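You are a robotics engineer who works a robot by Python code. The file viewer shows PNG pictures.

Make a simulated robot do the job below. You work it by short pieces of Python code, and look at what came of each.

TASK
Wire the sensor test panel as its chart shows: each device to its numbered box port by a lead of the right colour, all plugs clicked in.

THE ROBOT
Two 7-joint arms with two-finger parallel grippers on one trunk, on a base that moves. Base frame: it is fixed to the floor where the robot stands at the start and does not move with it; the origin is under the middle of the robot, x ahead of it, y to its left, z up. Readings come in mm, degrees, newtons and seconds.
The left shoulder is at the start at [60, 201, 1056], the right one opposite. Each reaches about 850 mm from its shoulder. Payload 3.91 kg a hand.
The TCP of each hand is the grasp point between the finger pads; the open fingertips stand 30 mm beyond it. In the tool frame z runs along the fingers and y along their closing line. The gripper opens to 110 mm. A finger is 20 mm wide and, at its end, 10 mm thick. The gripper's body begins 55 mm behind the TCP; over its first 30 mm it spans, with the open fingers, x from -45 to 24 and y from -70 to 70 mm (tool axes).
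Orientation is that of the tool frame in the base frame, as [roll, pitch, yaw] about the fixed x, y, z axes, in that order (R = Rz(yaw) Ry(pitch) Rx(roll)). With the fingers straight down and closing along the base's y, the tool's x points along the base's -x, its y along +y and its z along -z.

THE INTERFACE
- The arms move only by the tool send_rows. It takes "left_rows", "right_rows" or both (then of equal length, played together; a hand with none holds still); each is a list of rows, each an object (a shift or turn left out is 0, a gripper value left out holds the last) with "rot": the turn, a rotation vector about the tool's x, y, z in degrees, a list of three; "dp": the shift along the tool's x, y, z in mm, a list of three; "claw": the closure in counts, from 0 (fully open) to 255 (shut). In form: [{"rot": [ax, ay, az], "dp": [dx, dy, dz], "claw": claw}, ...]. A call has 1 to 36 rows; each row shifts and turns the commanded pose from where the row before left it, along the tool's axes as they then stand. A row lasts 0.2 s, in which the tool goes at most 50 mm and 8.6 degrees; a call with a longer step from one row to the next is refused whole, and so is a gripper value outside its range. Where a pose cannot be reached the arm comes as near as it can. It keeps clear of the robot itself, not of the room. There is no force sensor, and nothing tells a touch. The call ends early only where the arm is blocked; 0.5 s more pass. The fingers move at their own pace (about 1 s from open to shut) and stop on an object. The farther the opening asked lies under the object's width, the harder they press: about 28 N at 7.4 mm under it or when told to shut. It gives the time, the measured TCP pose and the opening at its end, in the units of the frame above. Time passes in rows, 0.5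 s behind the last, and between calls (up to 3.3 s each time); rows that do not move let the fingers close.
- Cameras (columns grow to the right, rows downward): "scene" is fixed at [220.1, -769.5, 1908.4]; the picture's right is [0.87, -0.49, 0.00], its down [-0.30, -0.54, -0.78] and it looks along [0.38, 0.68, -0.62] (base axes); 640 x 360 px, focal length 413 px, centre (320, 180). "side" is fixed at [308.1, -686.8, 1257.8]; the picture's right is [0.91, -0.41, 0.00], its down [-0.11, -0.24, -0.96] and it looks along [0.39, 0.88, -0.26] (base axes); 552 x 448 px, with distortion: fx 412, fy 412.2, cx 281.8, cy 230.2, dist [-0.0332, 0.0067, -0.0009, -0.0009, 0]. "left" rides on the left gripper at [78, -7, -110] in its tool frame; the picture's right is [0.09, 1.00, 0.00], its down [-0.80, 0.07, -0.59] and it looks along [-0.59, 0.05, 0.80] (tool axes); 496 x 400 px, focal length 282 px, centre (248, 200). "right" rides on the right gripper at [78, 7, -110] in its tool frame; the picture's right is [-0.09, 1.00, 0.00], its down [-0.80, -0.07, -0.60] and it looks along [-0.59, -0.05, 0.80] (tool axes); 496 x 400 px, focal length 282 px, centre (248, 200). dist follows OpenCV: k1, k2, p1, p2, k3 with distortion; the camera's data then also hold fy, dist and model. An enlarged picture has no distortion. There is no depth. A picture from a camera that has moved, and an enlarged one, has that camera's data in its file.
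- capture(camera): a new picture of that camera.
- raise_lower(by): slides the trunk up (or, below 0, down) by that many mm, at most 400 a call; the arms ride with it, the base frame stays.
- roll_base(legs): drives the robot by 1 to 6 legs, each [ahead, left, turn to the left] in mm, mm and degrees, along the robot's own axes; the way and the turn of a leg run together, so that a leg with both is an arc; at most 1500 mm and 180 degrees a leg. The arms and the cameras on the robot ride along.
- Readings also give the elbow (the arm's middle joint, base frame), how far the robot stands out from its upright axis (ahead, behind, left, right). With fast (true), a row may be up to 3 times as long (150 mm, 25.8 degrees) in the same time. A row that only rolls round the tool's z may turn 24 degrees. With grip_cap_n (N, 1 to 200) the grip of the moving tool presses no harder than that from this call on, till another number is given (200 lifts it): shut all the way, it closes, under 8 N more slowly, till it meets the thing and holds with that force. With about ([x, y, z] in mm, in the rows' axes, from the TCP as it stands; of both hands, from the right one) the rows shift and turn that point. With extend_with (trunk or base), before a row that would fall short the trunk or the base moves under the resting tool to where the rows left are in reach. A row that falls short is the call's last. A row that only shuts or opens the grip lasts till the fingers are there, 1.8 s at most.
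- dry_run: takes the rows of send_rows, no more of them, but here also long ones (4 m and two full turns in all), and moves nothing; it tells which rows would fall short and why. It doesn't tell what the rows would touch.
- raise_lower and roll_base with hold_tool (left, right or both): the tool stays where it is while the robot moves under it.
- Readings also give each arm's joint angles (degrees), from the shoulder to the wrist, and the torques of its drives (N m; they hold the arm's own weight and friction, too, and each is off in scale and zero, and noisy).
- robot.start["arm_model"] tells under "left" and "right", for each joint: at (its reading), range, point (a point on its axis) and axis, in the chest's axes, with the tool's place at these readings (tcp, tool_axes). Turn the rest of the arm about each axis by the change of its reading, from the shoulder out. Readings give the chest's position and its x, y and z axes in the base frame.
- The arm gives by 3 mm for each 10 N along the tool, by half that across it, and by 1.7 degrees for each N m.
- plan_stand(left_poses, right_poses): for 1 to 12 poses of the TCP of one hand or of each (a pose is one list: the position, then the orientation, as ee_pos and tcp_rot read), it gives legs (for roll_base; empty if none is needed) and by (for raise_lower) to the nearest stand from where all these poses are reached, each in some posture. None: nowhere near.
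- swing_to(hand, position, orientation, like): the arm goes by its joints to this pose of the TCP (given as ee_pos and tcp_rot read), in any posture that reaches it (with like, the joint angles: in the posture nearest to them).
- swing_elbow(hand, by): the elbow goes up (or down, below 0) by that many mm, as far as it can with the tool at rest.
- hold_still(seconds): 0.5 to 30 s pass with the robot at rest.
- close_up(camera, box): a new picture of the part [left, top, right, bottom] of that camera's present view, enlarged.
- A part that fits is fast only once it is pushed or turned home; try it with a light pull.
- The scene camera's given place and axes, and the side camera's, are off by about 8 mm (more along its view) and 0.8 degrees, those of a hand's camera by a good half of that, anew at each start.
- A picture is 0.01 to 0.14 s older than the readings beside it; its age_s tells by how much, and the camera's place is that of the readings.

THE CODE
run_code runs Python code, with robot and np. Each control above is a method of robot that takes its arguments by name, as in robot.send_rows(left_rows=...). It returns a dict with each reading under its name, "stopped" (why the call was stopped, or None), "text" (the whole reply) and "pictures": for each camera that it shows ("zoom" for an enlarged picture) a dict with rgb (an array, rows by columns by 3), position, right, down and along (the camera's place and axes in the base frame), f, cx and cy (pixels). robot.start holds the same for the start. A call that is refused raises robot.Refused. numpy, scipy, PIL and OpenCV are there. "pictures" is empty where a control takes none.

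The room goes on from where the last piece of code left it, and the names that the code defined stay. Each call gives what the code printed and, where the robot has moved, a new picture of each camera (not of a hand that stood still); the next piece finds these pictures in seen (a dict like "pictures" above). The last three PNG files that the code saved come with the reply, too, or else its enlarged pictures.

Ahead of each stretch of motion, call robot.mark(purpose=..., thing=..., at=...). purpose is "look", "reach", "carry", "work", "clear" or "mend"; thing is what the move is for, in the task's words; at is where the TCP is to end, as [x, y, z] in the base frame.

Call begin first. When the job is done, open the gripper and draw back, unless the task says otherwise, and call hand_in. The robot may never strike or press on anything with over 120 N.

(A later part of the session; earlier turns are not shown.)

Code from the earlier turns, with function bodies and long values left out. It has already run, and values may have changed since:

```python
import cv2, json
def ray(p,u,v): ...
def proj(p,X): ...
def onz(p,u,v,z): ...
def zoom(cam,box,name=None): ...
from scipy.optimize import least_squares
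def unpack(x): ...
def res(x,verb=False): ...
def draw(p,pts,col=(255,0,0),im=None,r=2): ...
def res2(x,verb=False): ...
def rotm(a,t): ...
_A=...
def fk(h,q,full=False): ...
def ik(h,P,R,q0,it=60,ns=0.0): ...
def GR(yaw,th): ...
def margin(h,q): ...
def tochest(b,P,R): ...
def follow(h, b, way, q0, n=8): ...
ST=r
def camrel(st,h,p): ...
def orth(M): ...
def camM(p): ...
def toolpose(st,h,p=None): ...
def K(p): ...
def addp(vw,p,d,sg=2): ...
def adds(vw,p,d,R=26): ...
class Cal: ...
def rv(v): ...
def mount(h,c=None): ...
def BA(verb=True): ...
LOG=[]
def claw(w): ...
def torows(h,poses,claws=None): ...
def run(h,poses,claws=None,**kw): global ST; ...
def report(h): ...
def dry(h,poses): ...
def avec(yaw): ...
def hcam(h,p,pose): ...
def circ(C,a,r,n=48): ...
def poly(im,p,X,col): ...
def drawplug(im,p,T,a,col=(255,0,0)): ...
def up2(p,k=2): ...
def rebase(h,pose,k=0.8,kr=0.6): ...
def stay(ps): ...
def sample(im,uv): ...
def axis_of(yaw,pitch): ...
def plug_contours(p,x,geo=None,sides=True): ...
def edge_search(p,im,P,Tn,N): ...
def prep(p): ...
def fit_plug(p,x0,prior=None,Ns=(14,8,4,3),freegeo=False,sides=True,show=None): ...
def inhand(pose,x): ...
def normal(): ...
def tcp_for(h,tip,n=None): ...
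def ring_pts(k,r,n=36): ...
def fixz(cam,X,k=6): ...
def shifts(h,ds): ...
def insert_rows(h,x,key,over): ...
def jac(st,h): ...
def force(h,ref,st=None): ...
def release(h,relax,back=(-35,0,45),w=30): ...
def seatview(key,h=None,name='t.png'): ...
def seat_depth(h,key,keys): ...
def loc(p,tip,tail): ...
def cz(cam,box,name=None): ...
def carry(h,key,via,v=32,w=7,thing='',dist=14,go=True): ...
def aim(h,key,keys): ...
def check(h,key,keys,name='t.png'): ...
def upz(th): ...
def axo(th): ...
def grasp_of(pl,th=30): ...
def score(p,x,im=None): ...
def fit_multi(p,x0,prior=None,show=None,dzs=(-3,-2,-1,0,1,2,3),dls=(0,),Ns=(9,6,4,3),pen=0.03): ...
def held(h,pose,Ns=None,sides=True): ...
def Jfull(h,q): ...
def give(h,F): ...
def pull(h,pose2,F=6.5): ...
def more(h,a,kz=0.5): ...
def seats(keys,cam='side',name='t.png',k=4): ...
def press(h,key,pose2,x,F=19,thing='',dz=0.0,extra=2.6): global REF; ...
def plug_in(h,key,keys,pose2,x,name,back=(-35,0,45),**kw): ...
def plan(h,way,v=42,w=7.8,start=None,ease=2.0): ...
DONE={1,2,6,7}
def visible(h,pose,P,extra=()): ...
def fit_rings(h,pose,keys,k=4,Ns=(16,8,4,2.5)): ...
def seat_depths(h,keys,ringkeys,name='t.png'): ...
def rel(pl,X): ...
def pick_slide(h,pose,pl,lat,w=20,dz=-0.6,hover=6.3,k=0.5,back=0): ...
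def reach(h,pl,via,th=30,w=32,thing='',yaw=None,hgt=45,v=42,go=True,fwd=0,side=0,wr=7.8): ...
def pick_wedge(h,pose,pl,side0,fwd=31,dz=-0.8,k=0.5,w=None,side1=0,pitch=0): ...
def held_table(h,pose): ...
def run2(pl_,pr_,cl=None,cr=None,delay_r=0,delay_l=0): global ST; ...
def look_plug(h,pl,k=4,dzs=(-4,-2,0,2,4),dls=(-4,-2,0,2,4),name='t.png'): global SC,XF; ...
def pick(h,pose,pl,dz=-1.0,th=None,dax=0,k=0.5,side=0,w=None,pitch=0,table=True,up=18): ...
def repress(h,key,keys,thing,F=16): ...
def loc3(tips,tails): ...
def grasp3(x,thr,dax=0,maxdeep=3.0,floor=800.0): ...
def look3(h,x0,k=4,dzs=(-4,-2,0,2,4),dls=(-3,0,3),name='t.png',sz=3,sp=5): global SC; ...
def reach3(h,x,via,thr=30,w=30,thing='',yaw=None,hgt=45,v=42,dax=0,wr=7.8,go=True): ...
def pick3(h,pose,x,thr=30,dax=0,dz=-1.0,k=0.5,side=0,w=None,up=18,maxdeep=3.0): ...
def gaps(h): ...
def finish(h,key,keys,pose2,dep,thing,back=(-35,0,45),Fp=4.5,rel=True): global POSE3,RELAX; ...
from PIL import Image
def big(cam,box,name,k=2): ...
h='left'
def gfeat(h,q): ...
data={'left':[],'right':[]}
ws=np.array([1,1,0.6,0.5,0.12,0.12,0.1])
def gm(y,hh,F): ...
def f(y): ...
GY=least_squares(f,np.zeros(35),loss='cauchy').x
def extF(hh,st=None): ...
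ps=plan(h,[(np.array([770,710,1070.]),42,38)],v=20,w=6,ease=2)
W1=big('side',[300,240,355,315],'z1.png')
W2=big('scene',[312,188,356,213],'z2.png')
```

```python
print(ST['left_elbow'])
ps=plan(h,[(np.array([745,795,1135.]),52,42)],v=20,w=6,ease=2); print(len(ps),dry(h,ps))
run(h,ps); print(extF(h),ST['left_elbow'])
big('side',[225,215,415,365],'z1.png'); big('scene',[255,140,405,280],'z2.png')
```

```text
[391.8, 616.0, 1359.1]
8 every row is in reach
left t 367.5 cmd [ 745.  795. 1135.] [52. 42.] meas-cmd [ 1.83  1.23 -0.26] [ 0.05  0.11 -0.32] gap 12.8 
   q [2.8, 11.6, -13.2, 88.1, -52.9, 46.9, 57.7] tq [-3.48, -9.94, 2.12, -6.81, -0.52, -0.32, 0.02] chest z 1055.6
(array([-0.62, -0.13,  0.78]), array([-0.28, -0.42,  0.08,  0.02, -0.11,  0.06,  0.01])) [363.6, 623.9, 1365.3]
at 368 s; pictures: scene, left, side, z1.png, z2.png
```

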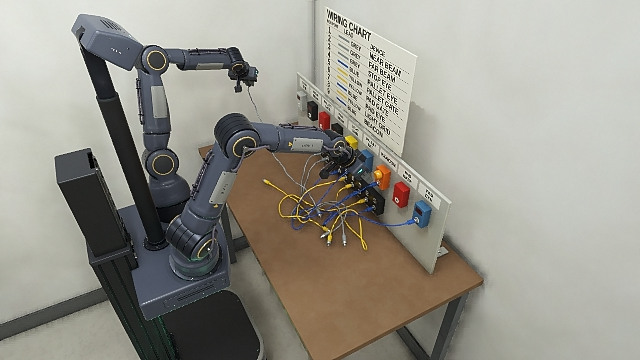

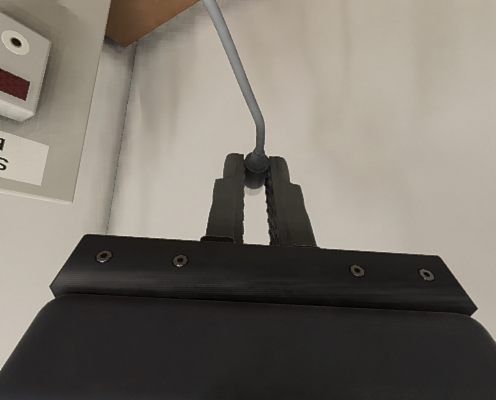

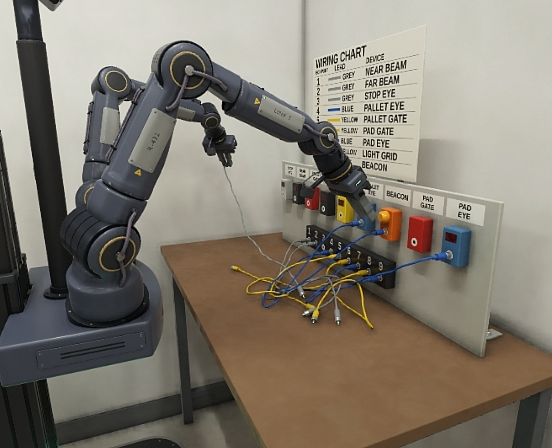

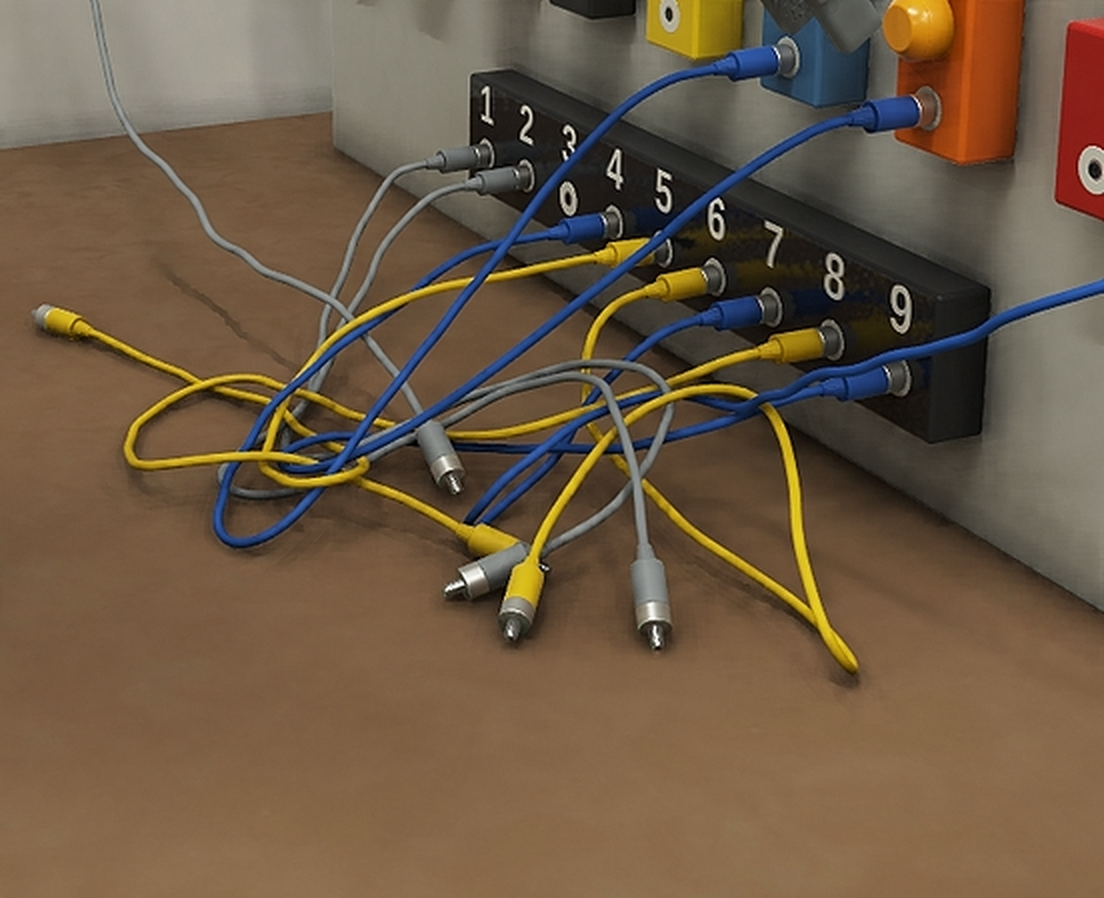

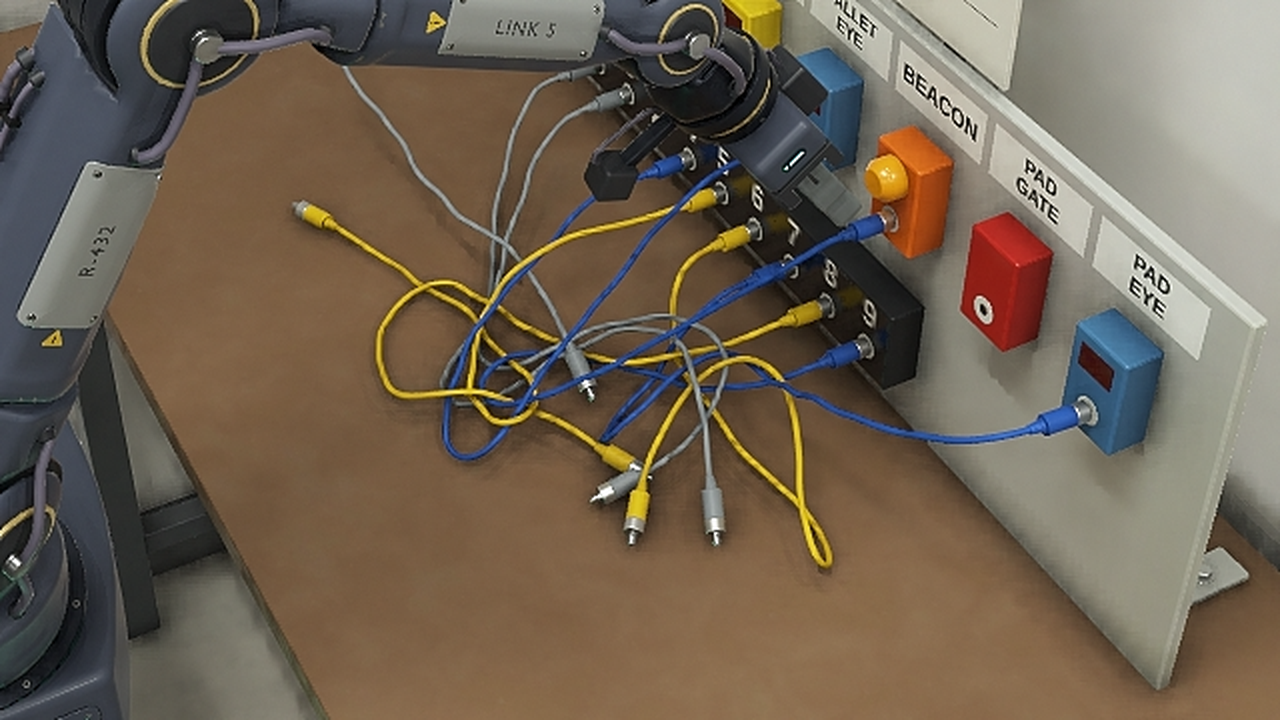

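```python
ps=plan(h,[(np.array([765,815,1260.]),52,55),(np.array([780,815,1390.]),48,68)],v=24,w=6,ease=2); print(len(ps),dry(h,ps))
robot.mark(purpose='mend',thing='grey lead: draw it out from among the other leads',at=[780.,815.,1390.])
run(h,ps); print(extF(h),ST['left_elbow'])
big('side',[205,205,395,355],'z1.png'); big('scene',[245,125,395,265],'z2.png')
```

```text
13 every row is in reach
left t 370.9 cmd [ 780.  815. 1390.] [48. 68.] meas-cmd [ 0.94  0.05 -0.29] [-0.09 -0.15 -0.07] gap 12.8 
   q [-5.1, 11.0, -9.9, 58.2, -62.4, 53.8, 44.8] tq [-2.77, -8.38, 1.89, -7.03, -0.49, -0.88, 0.04] chest z 1055.6
(array([0.88, 0.34, 0.02]), array([ 0.43,  0.09, -0.05, -0.22,  0.07, -0.13,  0.03])) [362.5, 614.7, 1367.8]
at 372 s; pictures: scene, left, side, z1.png, z2.png
```

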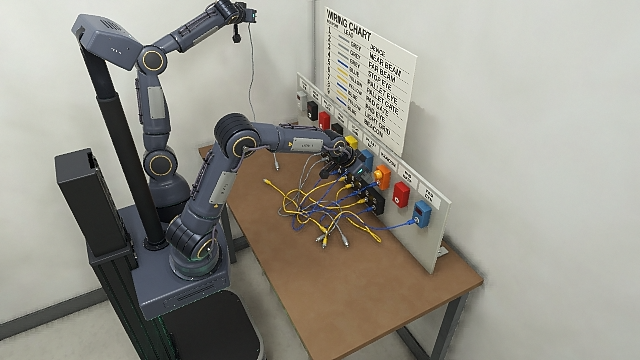

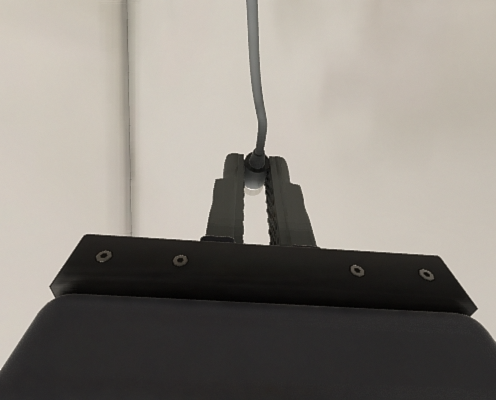

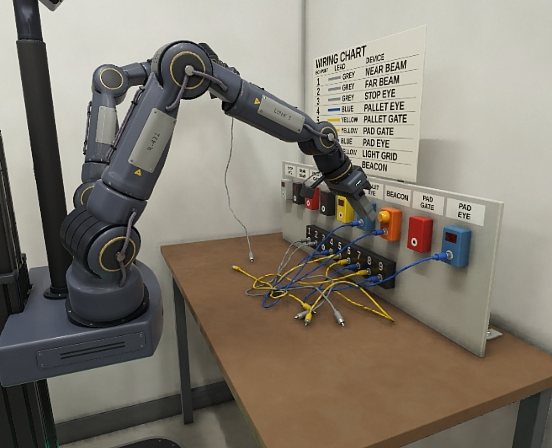

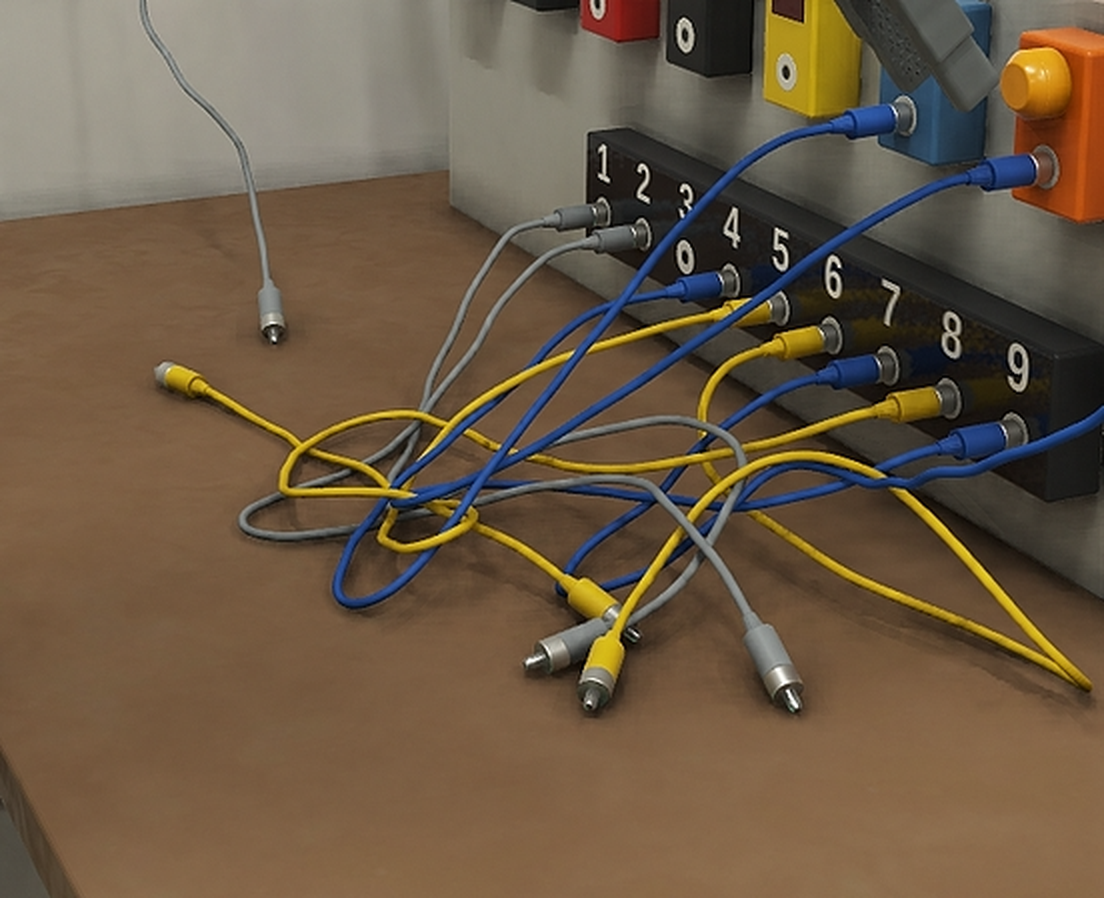

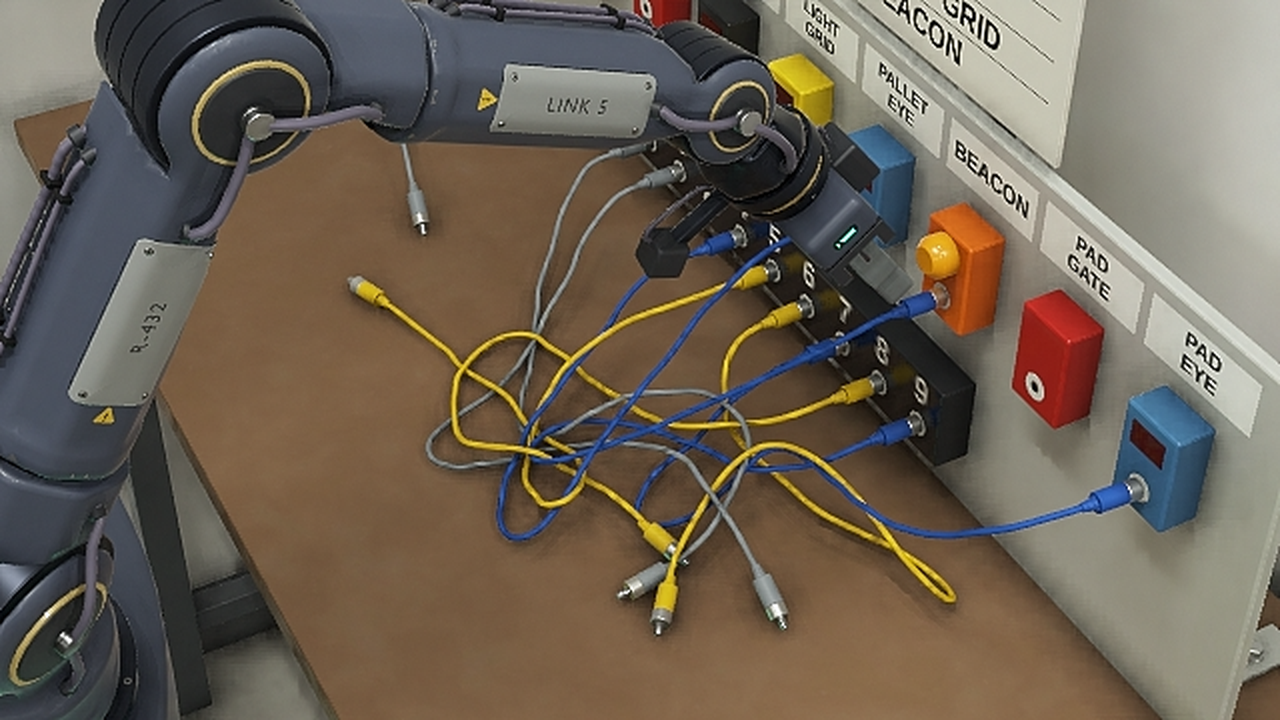

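```python
ps=carry(h,'A',[((770,812,1200),26,48),((815,755,1060),6,33)],v=32,w=7.5,thing='grey lead to STOP EYE')
pose2,x=aim(h,'A',['A','B'])
```

```text
17 every row is in reach
left t 378.6 cmd [ 893.68  729.05 1023.46] [-0.78 29.29] meas-cmd [ 0.52 -0.26 -0.41] [-0.01  0.04  0.17] gap 12.8 
   q [17.3, 38.7, -0.5, 60.5, -9.8, 47.1, -19.2] tq [-5.57, -17.39, 1.97, -6.33, 0.12, -0.59, 0.03] chest z 1055.6
rings: d [-0.02 -0.01  0.02 -1.53 -1.35 -0.32] med res px 0.24 n {'A': 8, 'B': 36}
tip depth -15.19 lat [-0.01 -0.75 -1.72] yaw,pitch [-0.21 -0.67] rms 0.46 
  inhand [-23.66   0.45  40.02] was [-24.08   0.34  40.04] pose-cmd [-0.8  -0.95 -1.79]
at 379 s; pictures: scene, left, side, t.png
```

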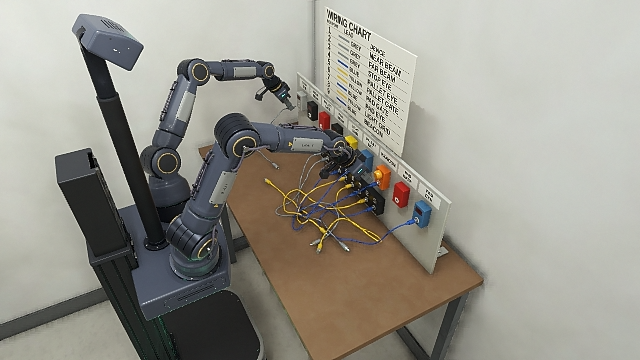

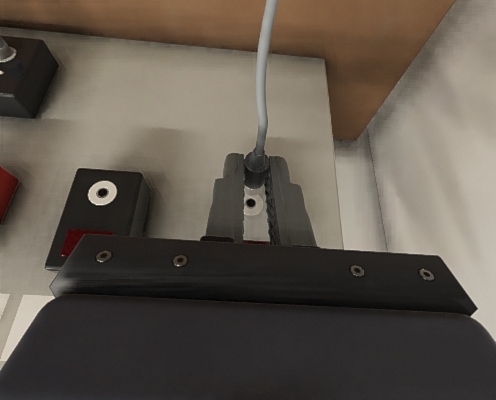

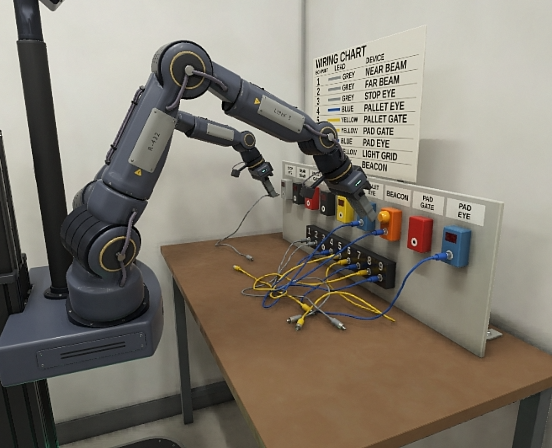

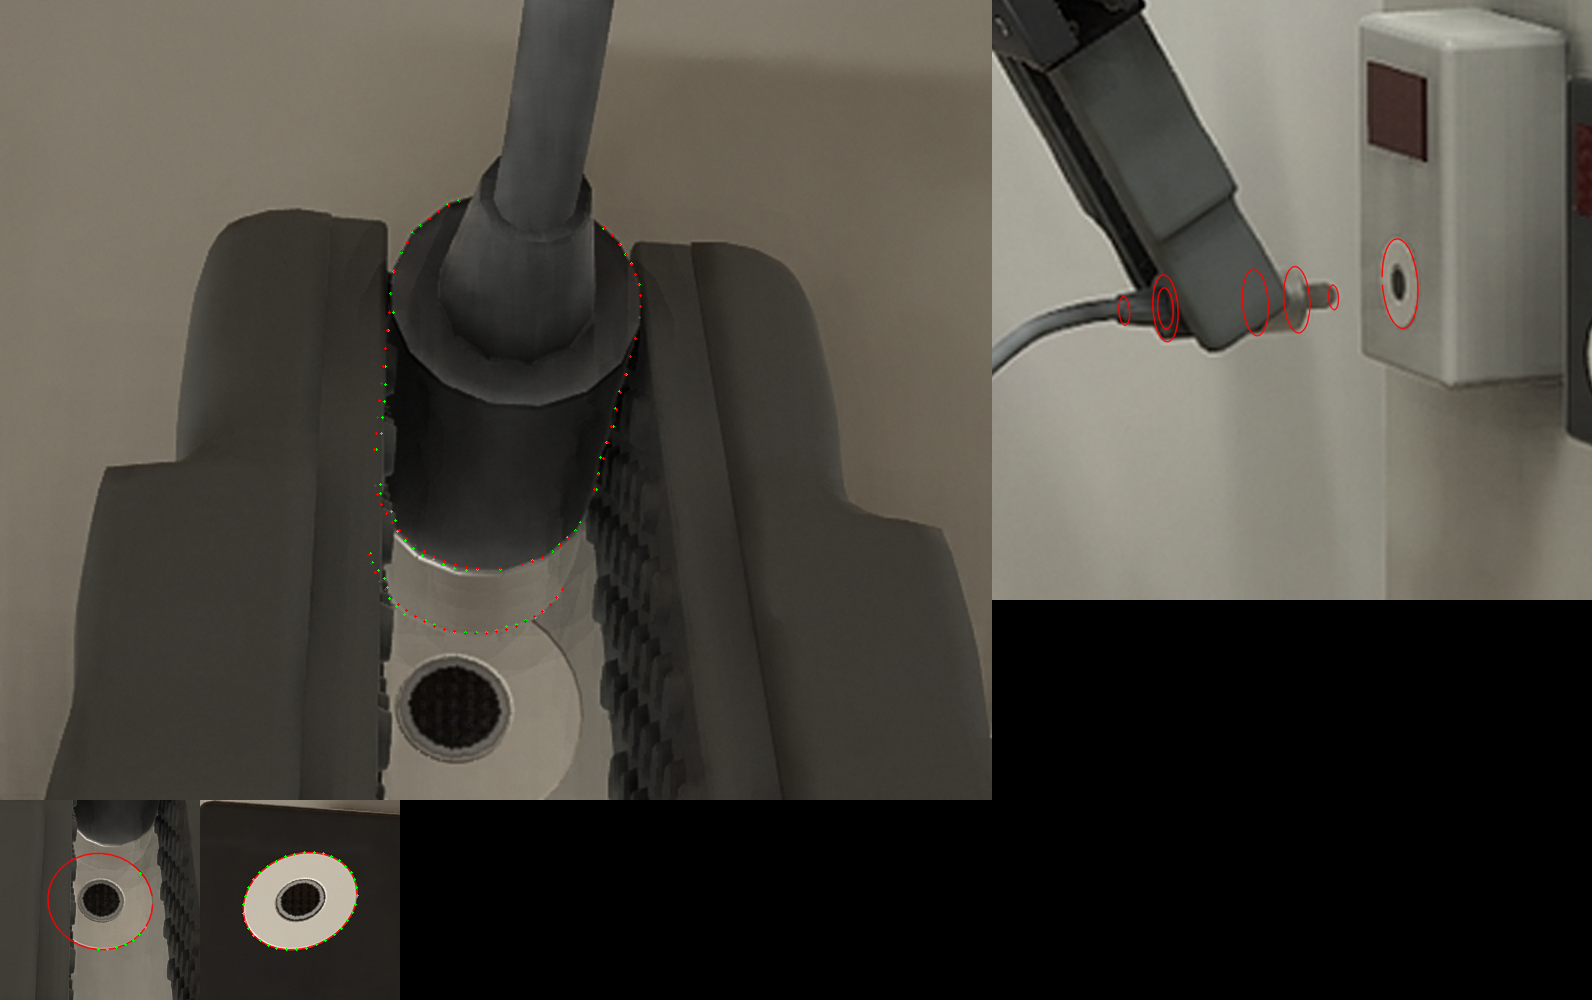

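```python
ok,pose2,dep=plug_in(h,'A',['A','B'],pose2,x,'grey plug in STOP EYE',extra=2.2); print(ok,dep)
if ok: DONE.add('A')
```

```text
give [6.71 0.03 4.55]
left t 380.9 cmd [ 925.69  728.6  1028.16] [-0.78 29.29] meas-cmd [-5.63  1.43 -3.67] [-0.13  1.94  0.16] gap 12.8 
   q [16.1, 45.4, -0.9, 48.1, -10.0, 54.8, -18.9] tq [-11.79, -20.85, 5.15, -14.0, 1.1, -5.7, 0.07] chest z 1055.9
rings: d [-0.   -0.01  0.   -1.46 -1.81 -0.49] med res px 0.14 n {'A': 4, 'B': 36}
depth if centred 8.73 | raw 9.59 lat [ 0.    0.12 -0.48] yaw,pitch [-0.49 -2.68] rms 0.38 
  inhand [-23.44   0.29  39.69] was [-23.66   0.45  40.02] pose-cmd [-6.87  0.35 -4.4 ] force (array([22.04,  1.83,  6.44]), 26.4)
left t 381.9 cmd [ 916.01  729.02 1021.78] [-0.78 29.29] meas-cmd [3.21 0.97 0.72] [ 0.07 -0.07  0.17] gap 12.8 
   q [16.5, 43.3, -0.6, 52.4, -9.8, 50.5, -18.9] tq [-6.54, -18.02, 2.57, -5.96, 0.35, -0.31, 0.0] chest z 1055.7
rings: d [-0.02 -0.    0.01 -1.54 -1.33  0.29] med res px 0.22 n {'A': 6, 'B': 36}
depth if centred 8.92 | raw 9.98 lat [ 0.    0.13 -0.54] yaw,pitch [-0.54 -0.35] rms 0.32 
  inhand [-23.62   0.25  39.74] was [-23.66   0.45  40.02] pose-cmd [ 2.17 -0.14  0.72] force (array([-1.59, -1.66,  1.13]), -0.9)
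left t 383.6 cmd [ 882.73  728.96 1067.61] [-0.78 29.29] meas-cmd [1.84 2.02 1.41] [ 0.07 -0.07 -0.27] gap 30.0 
   q [17.6, 35.3, 2.2, 58.0, -11.8, 53.4, -18.5] tq [-5.08, -16.11, 2.29, -6.97, 0.26, -0.42, -0.02] chest z 1055.4
rings: d [-0.02 -0.01  0.06 -1.38 -0.95  0.58] med res px 0.25 n {'A': 24, 'B': 36}
socket A depth 8.55 yaw,pitch [-0.78 -1.59] rms 0.29
True 8.727949624823236
at 384 s; pictures: scene, left, side, t1.png, t2.png, t3.png
```

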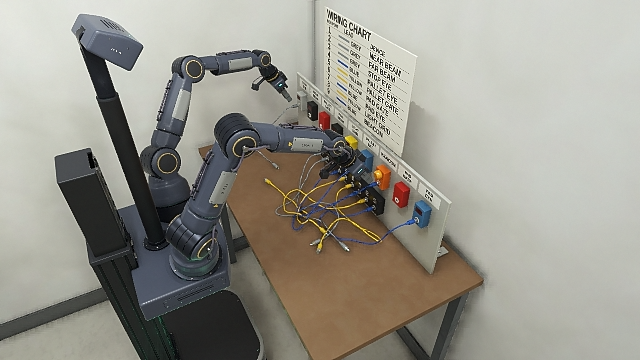

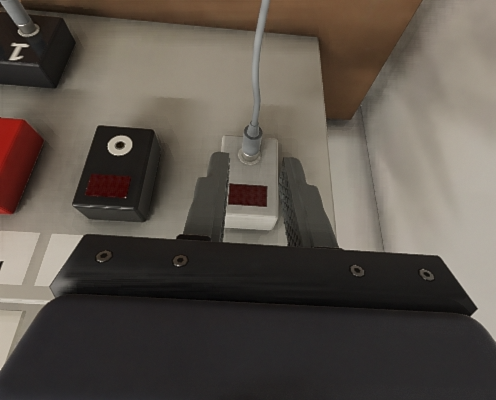

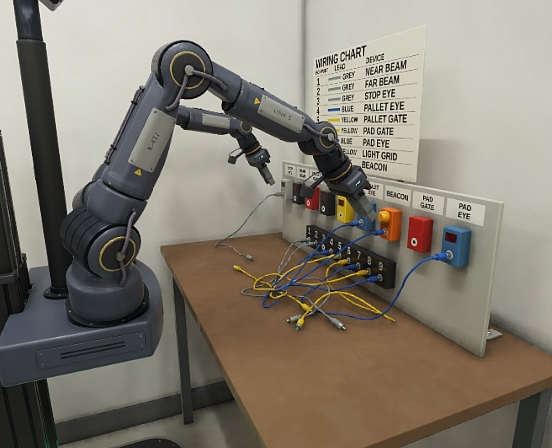

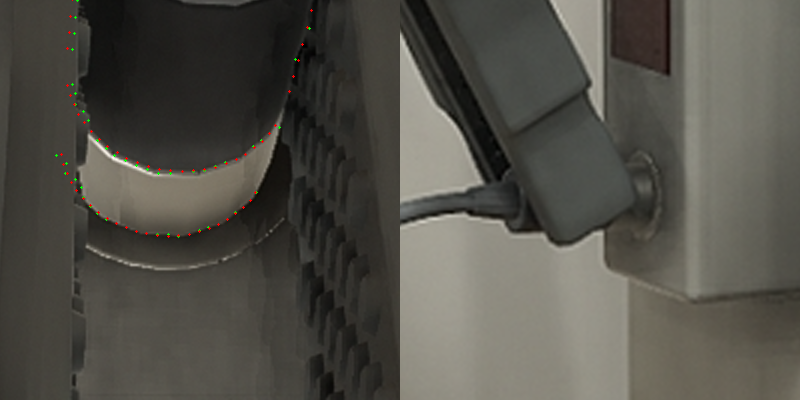

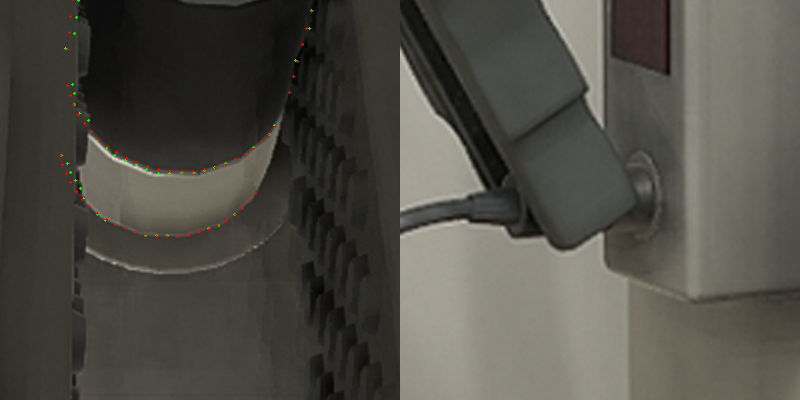

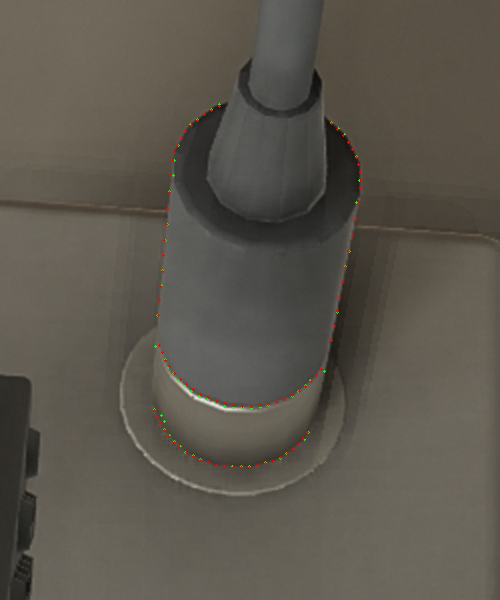

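```python
W1=cz('side',[205,225,290,294]); W2=cz('scene',[240,145,320,190])
for W,nm in((W1,'z1.png'),(W2,'z2.png')): Image.fromarray(W['rgb']).resize((W['rgb'].shape[1]*2,W['rgb'].shape[0]*2),Image.LANCZOS).save(nm)
```

```text
at 384 s; pictures: z1.png, z2.png
```

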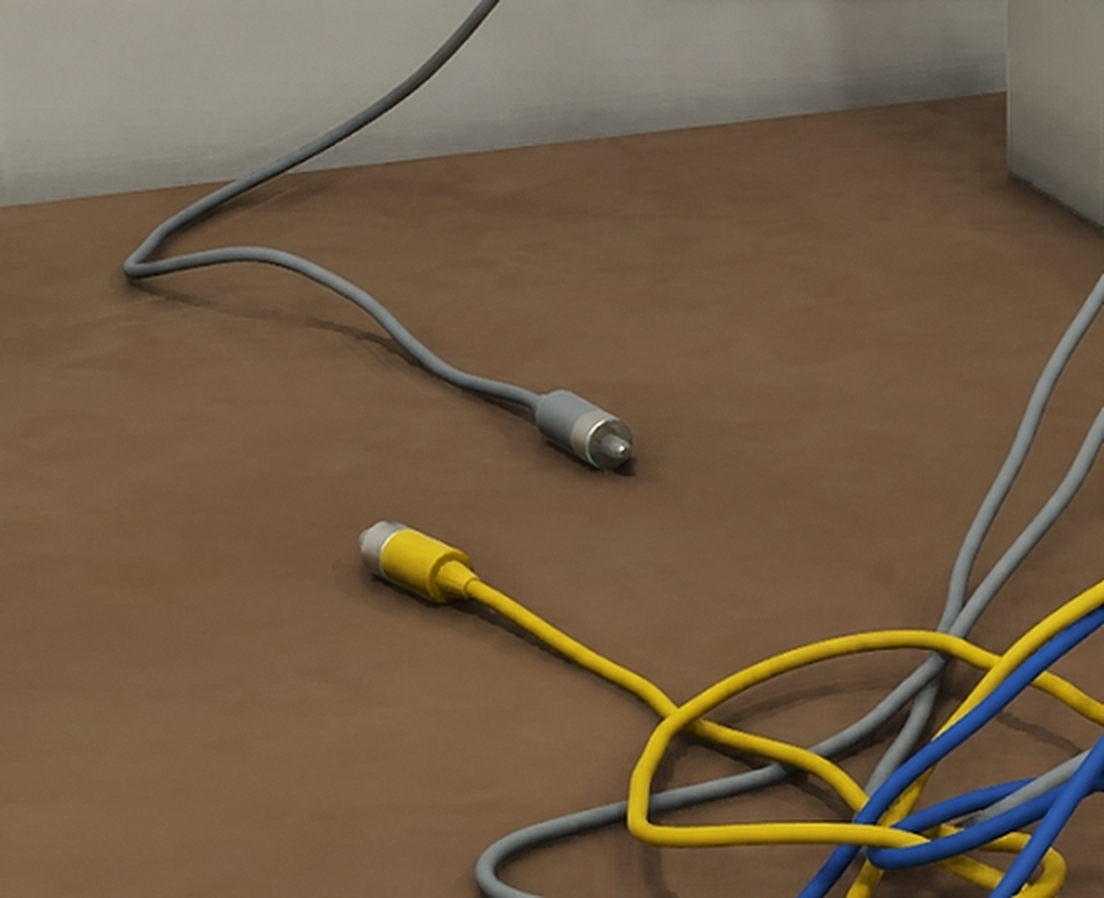

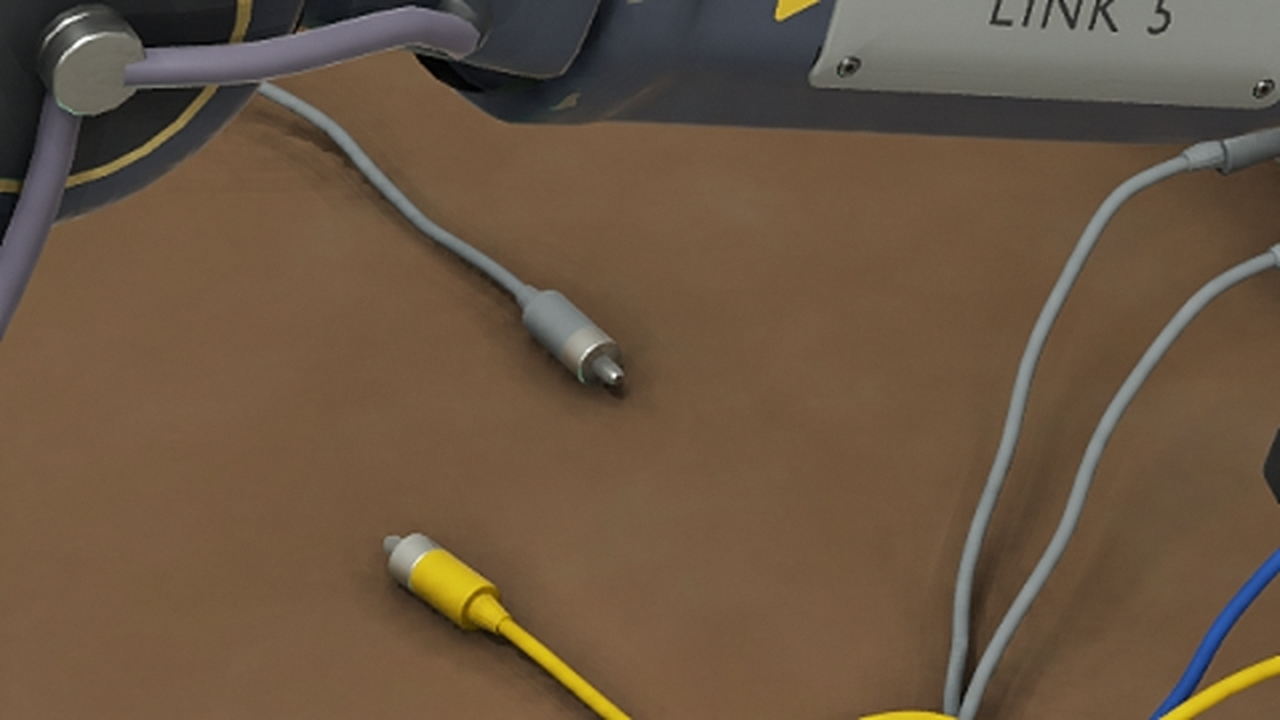

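```python
pl=loc(W2,(309,189),(260,146)); pl_=loc(W1,(311,225),(264,200))
plY5=loc(W2,(194,271),(252,313))
print('bight',onz(W1,66,136,803))
Wl=hcam(h,zoom(h,[0,0,496,400]),toolpose(ST,h))
Ws=cz('side',[205,180,300,257],'z1.png')
# the lead leaves the hand picture at (266,0)
o,d=ray(Wl,266,0); im=Ws['rgb'].copy()
for s in range(60,400,20):
    X=o+d*s; u,v=proj(Ws,X); cv2.circle(im,(int(u),int(v)),2,(255,0,0),-1); cv2.putText(im,'%d'%s,(int(u)+3,int(v)),0,0.35,(255,0,0))
    print(s,X)
for y in (740,):
  for x_ in (700,750,800,850):
    for z in (850,900,950):
        u,v=proj(Ws,np.array([x_,y,z])); cv2.circle(im,(int(u),int(v)),2,(0,255,0),-1); cv2.putText(im,'%d,%d'%(x_,z),(int(u)+3,int(v)),0,0.3,(0,255,0))
Image.fromarray(im).resize((1104,896)).save('z1.png')
```

```text
loc [765.32 577.15] -81.4 len 49.9
loc [764.84 580.  ] -80.7 len 52.1
loc [681.85 539.64] 105.2 len 48.9
bight [694.54 810.57 803.  ]
60 [ 783.5   724.75 1077.96]
80 [ 793.51  725.66 1060.67]
100 [ 803.52  726.58 1043.38]
120 [ 813.53  727.5  1026.09]
140 [ 823.54  728.41 1008.8 ]
160 [833.55 729.33 991.5 ]
180 [843.56 730.25 974.21]
200 [853.57 731.16 956.92]
220 [863.58 732.08 939.63]
240 [873.59 733.   922.34]
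260 [883.6  733.92 905.05]
280 [893.61 734.83 887.76]
300 [903.62 735.75 870.47]
320 [913.63 736.67 853.18]
340 [923.64 737.58 835.89]
360 [933.65 738.5  818.6 ]
380 [943.66 739.42 801.31]
at 384 s; pictures: z1.png
```

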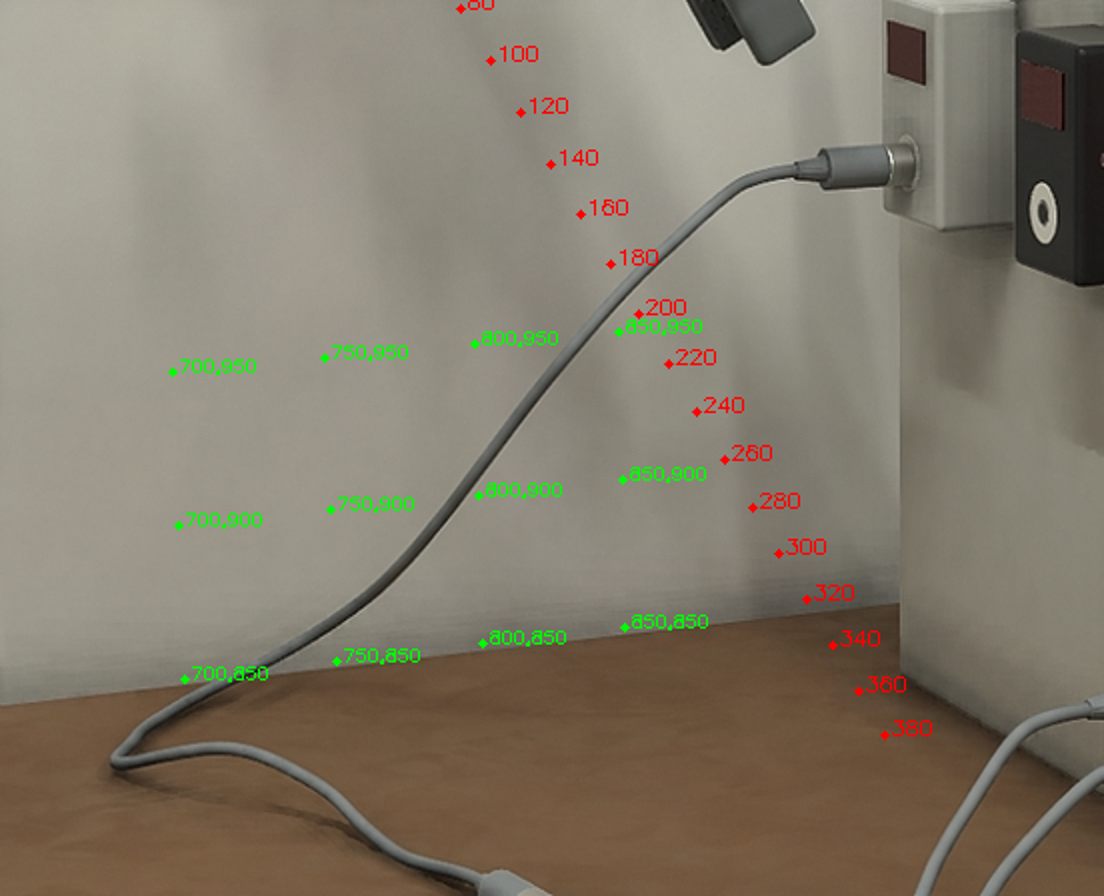

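```python
rebase(h,toolpose(ST,h),0.3,0.5)
pose,pl2=reach(h,pl,[((805,675,1030),-35,30)],th=30,w=30,thing='grey lead of STOP EYE, free plug')
```

```text
13 every row is in reach
left t 386.5 cmd [759.5  615.47 875.78] [-81.37  30.  ] meas-cmd [1.64 0.38 0.94] [-0.06 -0.14  0.12] gap 30.0 
   q [39.1, 45.3, 25.0, 81.4, -8.3, 55.6, -98.7] tq [-4.92, -15.79, 4.02, -4.16, 0.39, 0.03, 0.06] chest z 1055.4
plug [765.39 577.21 807.19 -82.42  -1.6 ] 0.53 score 17.3 was [765.32 577.15 -81.37]
at 387 s; pictures: scene, left, side, t.png
```

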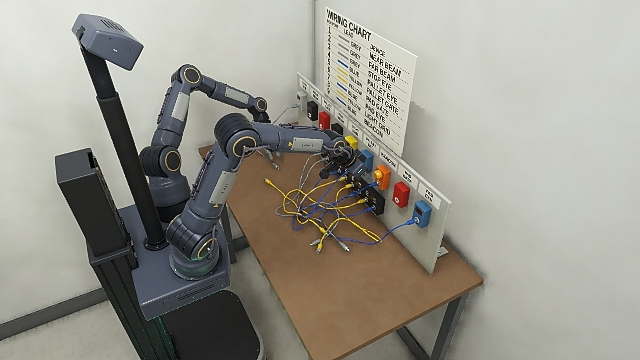

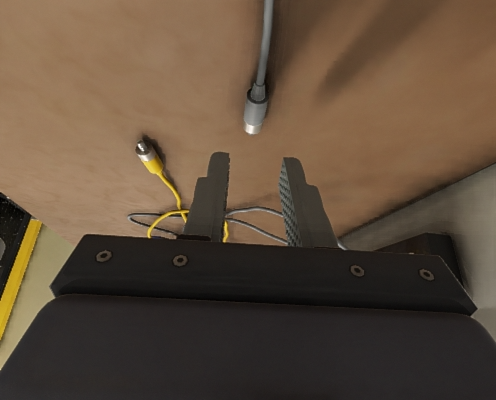

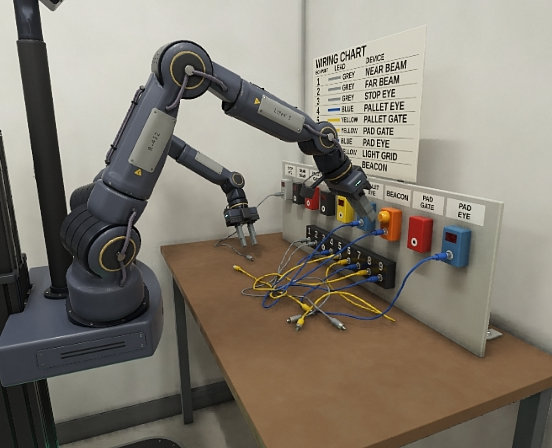

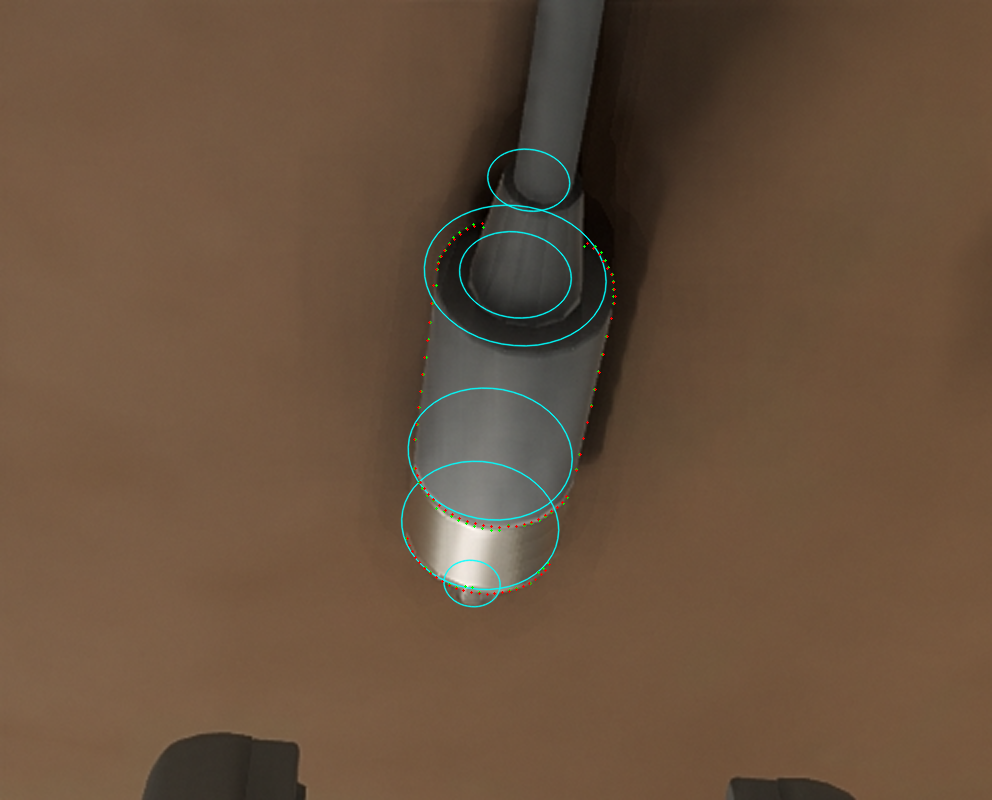

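```python
ok=pick(h,pose,pl2,dz=-1); print(ok)
if ok:
    ps=carry(h,3,[((763,600,885),-72,30),((785,505,938),-38,30),((828,425,938),-9,30)],v=32,w=7.5,thing='grey lead of STOP EYE to port 3')
    pose2,x=aim(h,3,[2,3,4])
```

```text
left t 388.7 cmd [760.28 615.63 829.78] [-82.42  30.  ] meas-cmd [1.78 2.01 1.6 ] [-0.3  -0.05 -0.18] gap 12.6 
   q [39.9, 51.2, 24.0, 79.7, -9.8, 52.7, -101.5] tq [-4.54, -14.56, 3.49, -2.71, 0.14, -0.18, -0.02] chest z 1055.4
held [767.06 579.19 807.11 -83.15  -1.72] 0.47 (array([-21.95,  -0.27,  40.15]), array([-0.85, -0.01,  0.53])) planned (array([-22.23,   0.  ,  39.02]), array([-0.87, -0.  ,  0.5 ]))
True
16 every row is in reach
left t 392.9 cmd [890.87 409.46 897.98] [-0.03 32.02] meas-cmd [ 2.74 -0.69  0.69] [-0.21  0.02 -0.12] gap 12.6 
   q [-29.9, 57.9, -30.6, 80.6, -2.0, 18.3, 14.4] tq [-5.57, -16.47, -0.48, -5.96, -0.02, -0.54, -0.03] chest z 1056.7
rings: d [-0.01  0.    0.01 -1.62 -0.49  0.41] med res px 0.01 n {2: 7, 3: 7, 4: 21}
tip depth -10.2 lat [-0.   -0.27 -0.42] yaw,pitch [-0.84  1.05] rms 0.45 
  inhand [-23.23  -0.25  41.9 ] was [-21.95  -0.27  40.15] pose-cmd [ 1.8  -0.21  0.13]
at 393 s; pictures: scene, left, side, held.png, t.png
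```

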